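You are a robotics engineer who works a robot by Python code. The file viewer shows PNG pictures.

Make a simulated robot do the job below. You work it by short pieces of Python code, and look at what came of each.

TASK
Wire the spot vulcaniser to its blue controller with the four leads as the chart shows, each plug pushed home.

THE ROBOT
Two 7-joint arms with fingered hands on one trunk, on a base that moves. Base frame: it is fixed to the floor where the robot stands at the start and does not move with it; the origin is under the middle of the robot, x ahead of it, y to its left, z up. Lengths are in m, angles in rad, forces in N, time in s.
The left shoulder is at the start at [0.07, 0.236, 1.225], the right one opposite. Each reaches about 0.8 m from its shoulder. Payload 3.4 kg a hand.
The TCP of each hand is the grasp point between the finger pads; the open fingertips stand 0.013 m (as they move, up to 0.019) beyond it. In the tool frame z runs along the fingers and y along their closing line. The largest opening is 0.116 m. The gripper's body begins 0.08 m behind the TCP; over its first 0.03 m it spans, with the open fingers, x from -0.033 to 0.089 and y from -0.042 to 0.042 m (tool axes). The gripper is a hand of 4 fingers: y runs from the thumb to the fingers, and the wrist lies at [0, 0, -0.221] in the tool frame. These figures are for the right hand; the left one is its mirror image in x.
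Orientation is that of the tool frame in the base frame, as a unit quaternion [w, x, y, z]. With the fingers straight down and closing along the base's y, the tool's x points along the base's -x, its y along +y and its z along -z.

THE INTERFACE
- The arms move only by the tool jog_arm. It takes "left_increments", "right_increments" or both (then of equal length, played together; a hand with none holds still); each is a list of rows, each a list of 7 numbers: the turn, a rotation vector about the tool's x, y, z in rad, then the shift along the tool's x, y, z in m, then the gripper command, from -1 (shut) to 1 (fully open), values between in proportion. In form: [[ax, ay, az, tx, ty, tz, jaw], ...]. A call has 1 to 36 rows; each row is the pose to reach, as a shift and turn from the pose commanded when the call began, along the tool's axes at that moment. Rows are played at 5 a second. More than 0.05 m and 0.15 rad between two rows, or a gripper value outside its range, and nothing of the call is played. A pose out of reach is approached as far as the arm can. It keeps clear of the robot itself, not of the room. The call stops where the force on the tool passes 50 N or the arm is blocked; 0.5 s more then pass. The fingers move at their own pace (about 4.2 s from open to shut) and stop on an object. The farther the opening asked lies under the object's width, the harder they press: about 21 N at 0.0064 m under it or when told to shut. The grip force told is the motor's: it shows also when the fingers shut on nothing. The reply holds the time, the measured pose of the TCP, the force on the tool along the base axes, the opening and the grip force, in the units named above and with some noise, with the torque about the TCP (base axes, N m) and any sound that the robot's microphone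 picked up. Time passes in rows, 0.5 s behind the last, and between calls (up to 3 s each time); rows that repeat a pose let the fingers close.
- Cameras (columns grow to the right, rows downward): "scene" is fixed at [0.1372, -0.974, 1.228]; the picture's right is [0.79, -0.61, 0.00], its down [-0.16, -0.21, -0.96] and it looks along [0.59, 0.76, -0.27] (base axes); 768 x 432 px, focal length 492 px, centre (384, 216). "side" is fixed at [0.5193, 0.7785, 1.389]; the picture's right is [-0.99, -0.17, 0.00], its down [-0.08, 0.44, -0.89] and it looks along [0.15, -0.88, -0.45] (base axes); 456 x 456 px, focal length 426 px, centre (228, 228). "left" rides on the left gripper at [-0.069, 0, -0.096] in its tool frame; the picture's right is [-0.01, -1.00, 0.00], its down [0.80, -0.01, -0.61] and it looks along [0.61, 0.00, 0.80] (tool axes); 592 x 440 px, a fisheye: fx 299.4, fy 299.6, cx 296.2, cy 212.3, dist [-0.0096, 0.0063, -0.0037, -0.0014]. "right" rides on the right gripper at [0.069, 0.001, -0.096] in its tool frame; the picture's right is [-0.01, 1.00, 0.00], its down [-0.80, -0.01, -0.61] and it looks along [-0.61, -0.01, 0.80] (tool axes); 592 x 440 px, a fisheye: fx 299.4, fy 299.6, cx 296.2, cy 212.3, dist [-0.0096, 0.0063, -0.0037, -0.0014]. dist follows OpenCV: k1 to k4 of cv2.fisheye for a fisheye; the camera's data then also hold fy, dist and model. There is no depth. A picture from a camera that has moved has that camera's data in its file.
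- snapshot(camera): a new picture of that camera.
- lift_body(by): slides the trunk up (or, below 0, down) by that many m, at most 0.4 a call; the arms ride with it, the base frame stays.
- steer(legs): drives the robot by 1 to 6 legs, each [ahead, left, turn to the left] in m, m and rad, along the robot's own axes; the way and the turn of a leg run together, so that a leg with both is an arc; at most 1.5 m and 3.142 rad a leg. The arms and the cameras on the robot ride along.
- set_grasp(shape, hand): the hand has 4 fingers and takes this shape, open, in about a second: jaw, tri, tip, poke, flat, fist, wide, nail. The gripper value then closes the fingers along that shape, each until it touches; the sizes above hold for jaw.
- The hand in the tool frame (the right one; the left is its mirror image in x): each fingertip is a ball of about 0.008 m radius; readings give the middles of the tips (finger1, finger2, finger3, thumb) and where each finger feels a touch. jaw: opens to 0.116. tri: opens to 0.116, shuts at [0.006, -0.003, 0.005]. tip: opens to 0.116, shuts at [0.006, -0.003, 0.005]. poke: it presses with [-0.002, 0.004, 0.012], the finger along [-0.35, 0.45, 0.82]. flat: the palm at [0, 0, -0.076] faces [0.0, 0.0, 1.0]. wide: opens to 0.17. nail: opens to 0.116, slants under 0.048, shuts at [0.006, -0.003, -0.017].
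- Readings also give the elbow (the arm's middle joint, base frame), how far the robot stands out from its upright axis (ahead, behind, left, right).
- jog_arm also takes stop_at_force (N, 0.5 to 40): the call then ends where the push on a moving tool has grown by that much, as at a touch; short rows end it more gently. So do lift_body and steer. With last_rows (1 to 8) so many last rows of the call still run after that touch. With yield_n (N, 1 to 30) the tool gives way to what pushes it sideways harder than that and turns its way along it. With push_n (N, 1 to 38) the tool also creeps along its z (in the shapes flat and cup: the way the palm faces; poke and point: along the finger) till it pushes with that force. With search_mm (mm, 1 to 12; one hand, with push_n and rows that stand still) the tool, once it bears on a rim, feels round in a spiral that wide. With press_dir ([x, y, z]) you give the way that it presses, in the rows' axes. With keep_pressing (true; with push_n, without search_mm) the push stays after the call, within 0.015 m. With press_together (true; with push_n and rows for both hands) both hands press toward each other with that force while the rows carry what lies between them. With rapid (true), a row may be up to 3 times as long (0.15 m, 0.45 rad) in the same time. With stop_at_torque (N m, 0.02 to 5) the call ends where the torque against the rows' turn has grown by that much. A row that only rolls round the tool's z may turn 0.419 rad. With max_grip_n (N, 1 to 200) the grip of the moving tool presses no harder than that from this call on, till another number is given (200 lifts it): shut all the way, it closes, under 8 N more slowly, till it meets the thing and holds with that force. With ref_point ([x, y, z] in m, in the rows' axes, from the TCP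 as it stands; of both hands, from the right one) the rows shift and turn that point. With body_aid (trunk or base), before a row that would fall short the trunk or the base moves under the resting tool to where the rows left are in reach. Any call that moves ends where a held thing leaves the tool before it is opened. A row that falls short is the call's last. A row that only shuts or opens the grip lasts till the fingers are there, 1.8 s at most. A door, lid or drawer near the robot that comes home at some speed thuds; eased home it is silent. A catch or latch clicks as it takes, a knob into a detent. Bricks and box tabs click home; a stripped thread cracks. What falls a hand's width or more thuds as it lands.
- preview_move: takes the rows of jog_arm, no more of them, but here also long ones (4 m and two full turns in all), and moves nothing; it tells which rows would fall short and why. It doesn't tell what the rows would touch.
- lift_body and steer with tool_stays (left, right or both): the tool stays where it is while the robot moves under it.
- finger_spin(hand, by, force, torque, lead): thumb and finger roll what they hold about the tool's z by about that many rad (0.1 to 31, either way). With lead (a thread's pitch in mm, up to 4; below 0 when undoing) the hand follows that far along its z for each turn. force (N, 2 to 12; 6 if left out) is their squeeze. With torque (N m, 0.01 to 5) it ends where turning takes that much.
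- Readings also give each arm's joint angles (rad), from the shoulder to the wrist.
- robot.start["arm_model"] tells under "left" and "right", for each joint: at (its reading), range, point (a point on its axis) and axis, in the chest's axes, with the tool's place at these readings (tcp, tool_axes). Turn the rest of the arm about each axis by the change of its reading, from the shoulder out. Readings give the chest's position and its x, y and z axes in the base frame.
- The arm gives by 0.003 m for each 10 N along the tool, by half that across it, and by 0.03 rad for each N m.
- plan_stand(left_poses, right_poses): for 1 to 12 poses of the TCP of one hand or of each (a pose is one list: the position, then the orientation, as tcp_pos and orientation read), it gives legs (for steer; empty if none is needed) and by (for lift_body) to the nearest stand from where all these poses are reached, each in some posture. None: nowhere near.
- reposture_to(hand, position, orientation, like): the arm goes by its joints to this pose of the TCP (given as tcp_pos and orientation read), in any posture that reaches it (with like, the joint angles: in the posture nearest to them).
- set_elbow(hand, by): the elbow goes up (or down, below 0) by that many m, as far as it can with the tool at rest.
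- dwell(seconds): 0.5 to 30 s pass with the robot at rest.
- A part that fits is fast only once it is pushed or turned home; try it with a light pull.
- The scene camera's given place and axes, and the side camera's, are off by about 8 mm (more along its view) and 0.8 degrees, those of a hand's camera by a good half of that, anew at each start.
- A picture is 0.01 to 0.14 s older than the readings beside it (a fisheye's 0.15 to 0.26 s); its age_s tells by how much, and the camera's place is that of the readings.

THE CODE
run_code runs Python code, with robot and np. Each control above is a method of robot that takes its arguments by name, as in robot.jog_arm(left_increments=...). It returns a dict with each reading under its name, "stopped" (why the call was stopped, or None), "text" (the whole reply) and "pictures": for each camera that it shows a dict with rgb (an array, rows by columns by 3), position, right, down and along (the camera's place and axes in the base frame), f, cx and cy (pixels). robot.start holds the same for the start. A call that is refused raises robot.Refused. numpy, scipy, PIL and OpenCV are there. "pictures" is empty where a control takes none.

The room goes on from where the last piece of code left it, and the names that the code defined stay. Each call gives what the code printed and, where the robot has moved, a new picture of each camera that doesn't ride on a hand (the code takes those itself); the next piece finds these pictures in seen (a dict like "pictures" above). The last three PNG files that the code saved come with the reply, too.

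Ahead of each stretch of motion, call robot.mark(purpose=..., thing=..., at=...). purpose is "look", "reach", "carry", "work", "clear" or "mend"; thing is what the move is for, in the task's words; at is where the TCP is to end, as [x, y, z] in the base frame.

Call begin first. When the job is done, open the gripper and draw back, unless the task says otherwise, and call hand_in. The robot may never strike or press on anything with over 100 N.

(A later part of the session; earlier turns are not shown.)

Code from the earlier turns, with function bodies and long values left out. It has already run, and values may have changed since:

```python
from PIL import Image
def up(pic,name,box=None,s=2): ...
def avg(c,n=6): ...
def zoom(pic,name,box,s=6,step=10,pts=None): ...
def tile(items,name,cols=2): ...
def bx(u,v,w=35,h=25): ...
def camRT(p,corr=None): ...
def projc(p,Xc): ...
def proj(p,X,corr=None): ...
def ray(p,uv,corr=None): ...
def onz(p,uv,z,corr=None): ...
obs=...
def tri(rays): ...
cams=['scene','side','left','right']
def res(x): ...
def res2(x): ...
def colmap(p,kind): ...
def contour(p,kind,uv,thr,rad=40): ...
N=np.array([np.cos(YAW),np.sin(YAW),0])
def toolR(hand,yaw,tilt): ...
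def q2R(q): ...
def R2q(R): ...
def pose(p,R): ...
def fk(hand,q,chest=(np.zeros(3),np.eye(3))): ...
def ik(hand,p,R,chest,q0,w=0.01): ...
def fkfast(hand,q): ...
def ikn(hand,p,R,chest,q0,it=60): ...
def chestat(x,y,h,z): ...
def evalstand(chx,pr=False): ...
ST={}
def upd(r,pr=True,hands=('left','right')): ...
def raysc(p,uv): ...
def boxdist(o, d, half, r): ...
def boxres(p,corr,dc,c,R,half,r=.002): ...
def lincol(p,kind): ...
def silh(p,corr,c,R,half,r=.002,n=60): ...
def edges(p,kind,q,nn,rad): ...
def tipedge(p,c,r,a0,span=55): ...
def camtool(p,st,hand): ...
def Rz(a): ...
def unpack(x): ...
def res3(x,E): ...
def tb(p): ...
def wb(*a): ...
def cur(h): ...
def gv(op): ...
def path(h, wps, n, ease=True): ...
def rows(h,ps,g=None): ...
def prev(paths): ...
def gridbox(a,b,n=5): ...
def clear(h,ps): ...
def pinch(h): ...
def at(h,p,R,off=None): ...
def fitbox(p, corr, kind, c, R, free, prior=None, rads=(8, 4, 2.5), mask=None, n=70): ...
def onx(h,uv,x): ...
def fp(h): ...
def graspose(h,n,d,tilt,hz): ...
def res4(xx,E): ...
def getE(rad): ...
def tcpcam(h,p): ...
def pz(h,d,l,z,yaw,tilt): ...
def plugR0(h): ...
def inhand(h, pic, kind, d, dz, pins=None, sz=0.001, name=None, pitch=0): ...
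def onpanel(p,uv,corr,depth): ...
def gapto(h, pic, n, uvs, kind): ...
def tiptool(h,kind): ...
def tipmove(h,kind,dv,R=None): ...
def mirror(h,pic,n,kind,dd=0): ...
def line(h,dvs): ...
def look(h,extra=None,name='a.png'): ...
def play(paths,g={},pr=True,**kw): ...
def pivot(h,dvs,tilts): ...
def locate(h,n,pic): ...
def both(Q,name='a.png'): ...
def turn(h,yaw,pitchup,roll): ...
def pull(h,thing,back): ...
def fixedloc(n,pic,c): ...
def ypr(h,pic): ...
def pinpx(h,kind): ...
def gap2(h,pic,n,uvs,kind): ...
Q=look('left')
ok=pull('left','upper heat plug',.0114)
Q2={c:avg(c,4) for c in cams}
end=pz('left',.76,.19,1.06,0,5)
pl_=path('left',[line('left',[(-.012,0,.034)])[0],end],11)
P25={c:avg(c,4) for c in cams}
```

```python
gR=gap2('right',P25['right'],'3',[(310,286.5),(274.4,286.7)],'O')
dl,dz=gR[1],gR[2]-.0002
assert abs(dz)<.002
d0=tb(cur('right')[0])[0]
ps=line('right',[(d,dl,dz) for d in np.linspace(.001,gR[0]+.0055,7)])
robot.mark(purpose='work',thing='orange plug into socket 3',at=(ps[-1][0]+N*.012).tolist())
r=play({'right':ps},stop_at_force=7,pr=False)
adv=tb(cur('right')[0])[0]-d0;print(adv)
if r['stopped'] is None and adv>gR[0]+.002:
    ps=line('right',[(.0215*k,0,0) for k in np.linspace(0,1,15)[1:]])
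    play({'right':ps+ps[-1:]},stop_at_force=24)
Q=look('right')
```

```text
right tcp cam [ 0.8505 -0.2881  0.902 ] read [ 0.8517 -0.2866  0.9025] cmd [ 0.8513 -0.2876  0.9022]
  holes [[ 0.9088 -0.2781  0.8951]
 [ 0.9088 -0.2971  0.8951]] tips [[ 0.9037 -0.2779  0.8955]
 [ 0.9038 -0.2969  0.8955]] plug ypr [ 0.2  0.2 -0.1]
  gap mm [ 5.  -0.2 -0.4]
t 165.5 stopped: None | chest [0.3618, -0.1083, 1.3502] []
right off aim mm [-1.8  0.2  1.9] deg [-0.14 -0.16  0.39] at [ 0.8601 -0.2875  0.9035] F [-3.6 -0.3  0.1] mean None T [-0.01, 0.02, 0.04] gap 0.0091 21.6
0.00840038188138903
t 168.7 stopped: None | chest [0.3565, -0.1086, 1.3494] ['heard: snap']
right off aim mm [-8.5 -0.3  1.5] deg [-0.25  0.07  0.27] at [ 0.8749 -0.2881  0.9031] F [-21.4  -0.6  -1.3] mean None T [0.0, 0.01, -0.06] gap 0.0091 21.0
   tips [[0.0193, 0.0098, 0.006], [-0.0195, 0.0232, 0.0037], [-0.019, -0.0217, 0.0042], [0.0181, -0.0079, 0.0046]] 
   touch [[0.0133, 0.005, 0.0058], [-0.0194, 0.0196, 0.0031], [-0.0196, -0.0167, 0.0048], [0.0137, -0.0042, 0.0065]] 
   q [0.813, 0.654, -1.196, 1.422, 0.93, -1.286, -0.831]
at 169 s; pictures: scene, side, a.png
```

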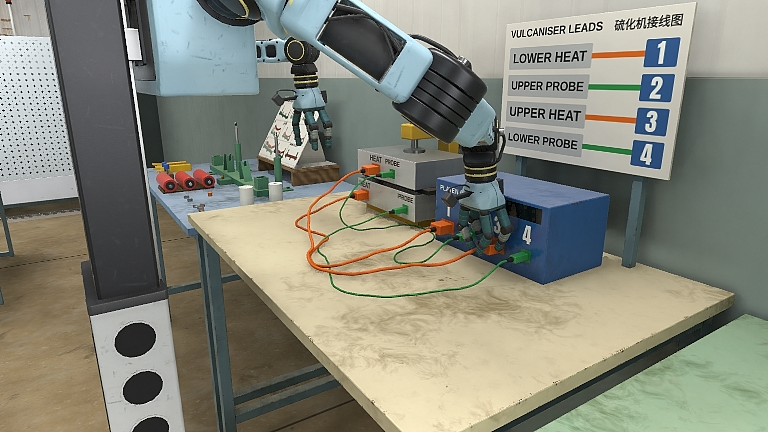

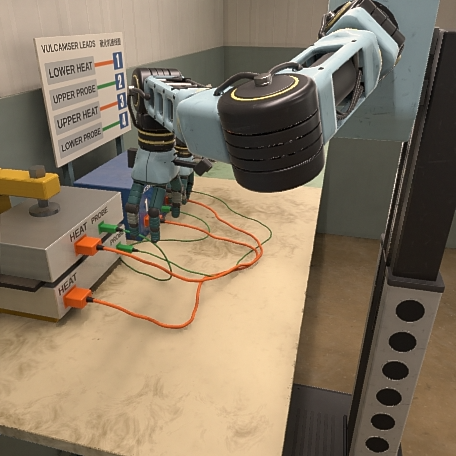

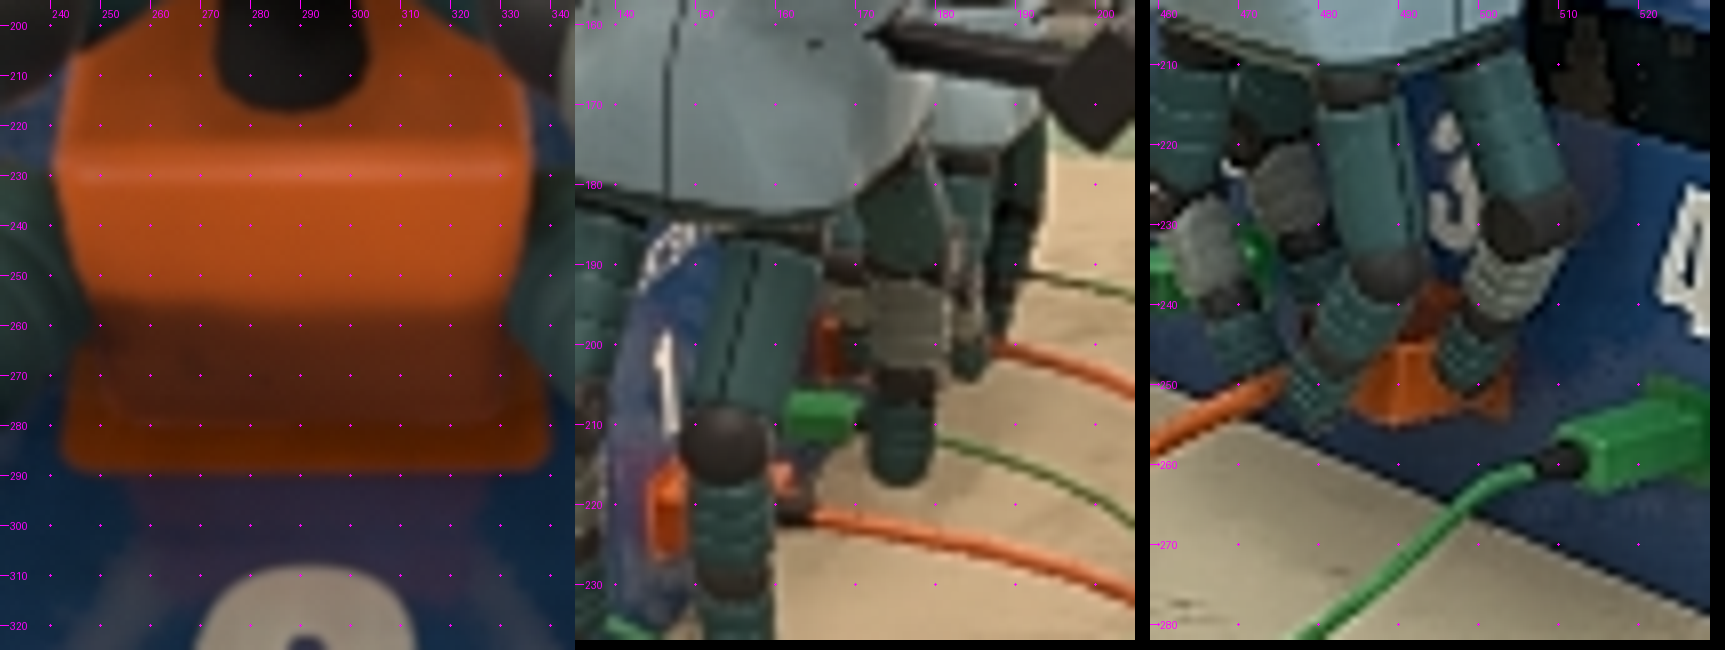

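```python
pull('right','plug in socket 3',.0125)
assert tb(ST['right_force'])[0]>2.5 and tb(cur('right')[0])[0]>.8715
end=pz('right',.76,-.27,1.04,0,6)
robot.mark(purpose='clear',thing='plug in socket 3',at=end[0].tolist())
play({'right':line('right',[(.0012,0,0)]*2)},{'right':[-1,gv(.048)]},pr=False)
assert ST['right_finger_gap']>.043
pr_=path('right',[line('right',[(-.012,0,.036)])[0],end],13)
play({'right':pr_},{'right':np.interp(np.arange(13),[4,12],[gv(.048),gv(.08)])},pr=False)
PF={c:avg(c,4) for c in cams}
zoom(PF['scene'],'a.png',(280,130,570,310),5,step=50,pts=[obs[n]['scene'] for n in ['cTLF','cTRF','cBRF','vTLF','vTRF']])
for h in ('left','right'): Image.fromarray(PF[h]['rgb']).rotate(180).resize((1184,880),Image.BICUBIC).save(h[0]+'.png')
```

```text
t 169.8 stopped: None | chest [0.3631, -0.1091, 1.35] []
right off aim mm [ 2.4 -0.5  0.5] deg [-0.13 -0.39  0.28] at [ 0.8733 -0.2883  0.9021] F [ 4.4  0.1 -0.6] mean [ 2.3 -0.1  0.8] T [-0.01, -0.03, -0.04] gap 0.0091 20.9
pull 4.402060509857146 gave 0.001587118010884847
t 171.5 stopped: None | chest [0.3636, -0.1088, 1.3511] []
right off aim mm [-0.5 -1.4  0.7] deg [-0.14 -0.27  0.51] at [ 0.8715 -0.2891  0.9023] F [0.4 0.1 0.7] mean None T [-0.02, 0.01, 0.03] gap 0.0492 0.0
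t 174.7 stopped: None | chest [0.3611, -0.1093, 1.3493] []
right off aim mm [-1.6 -2.7  0. ] deg [-0.21 -0.43  0.15] at [ 0.739  -0.2727  1.043 ] F [-0.3 -0.4  1. ] mean None T [-0.01, -0.01, -0.01] gap 0.0781 0.1
at 175 s; pictures: scene, side, a.png, l.png, r.png
```

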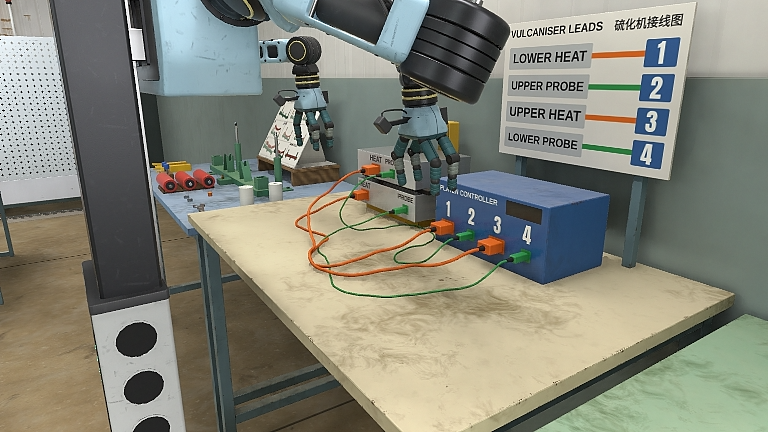

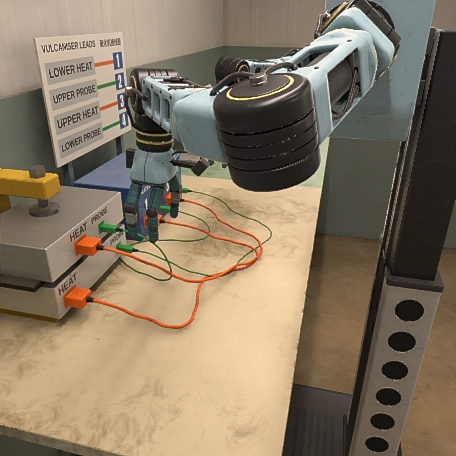

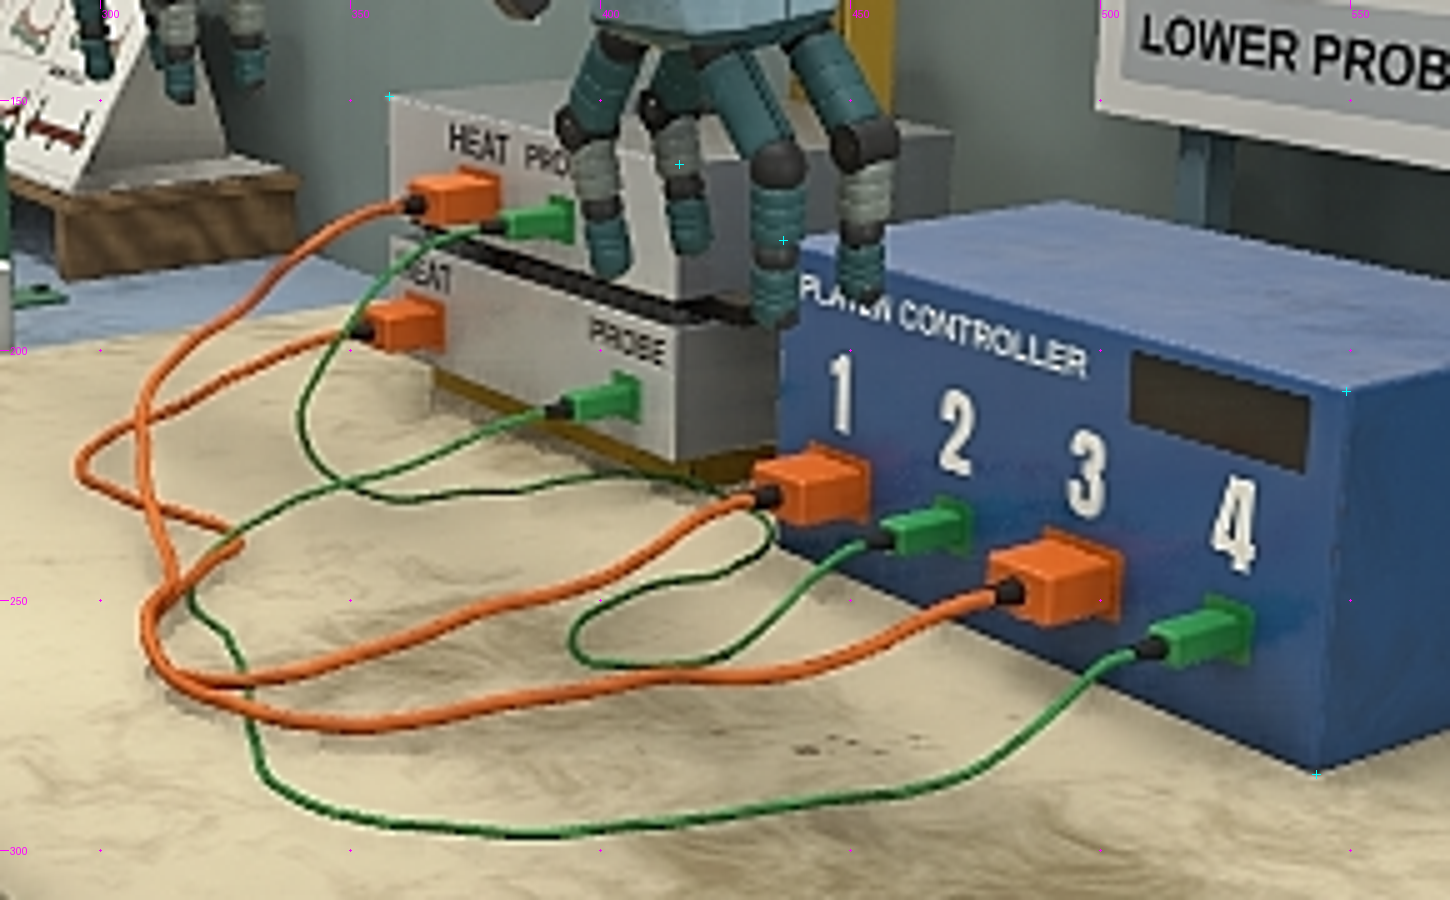

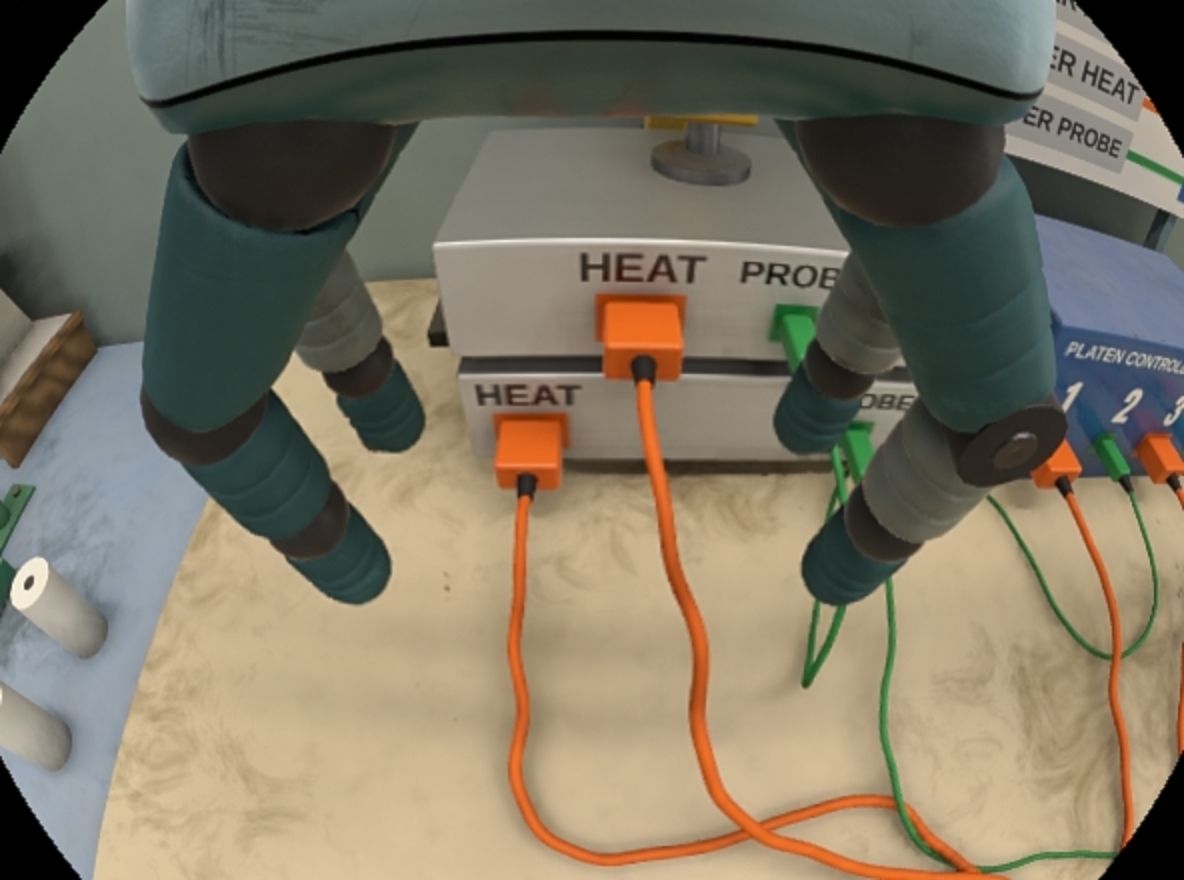

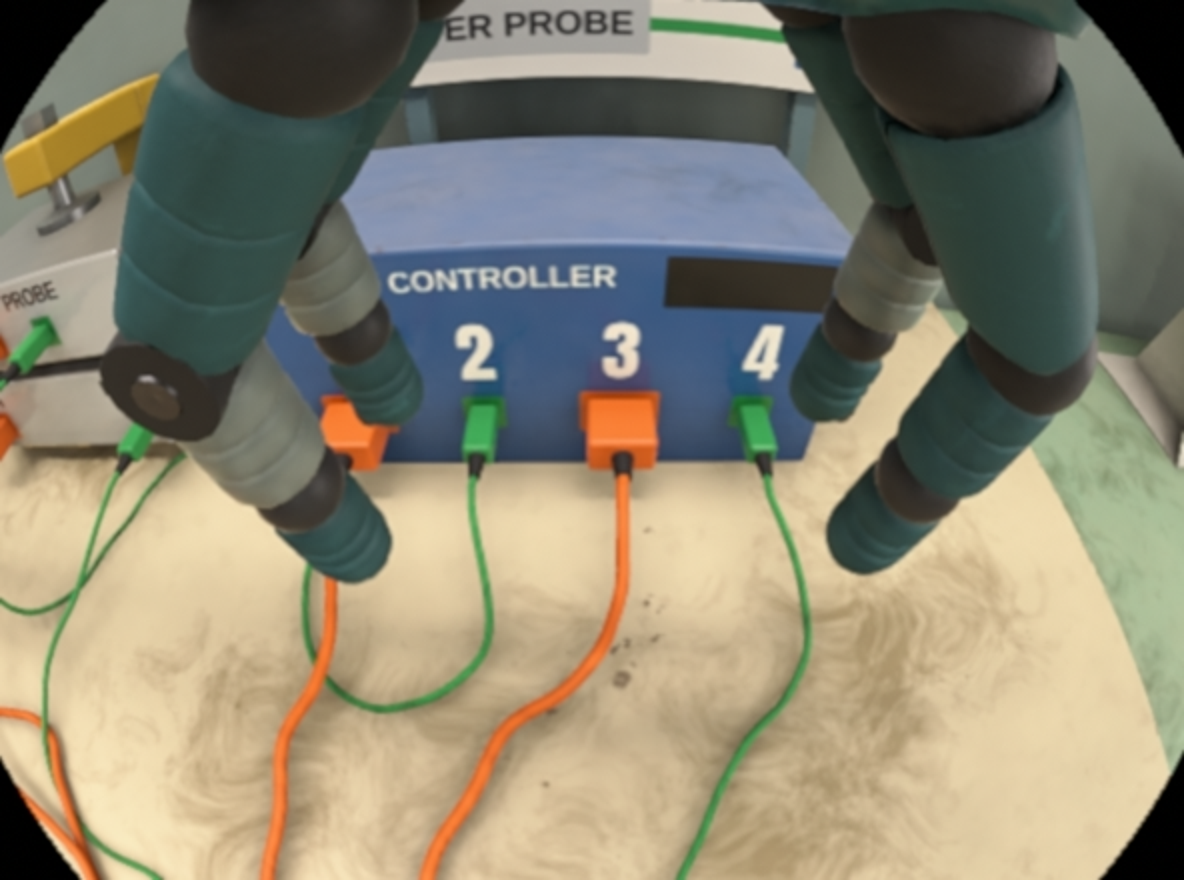

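Request:
hand_in()

```text
Handed in.
```

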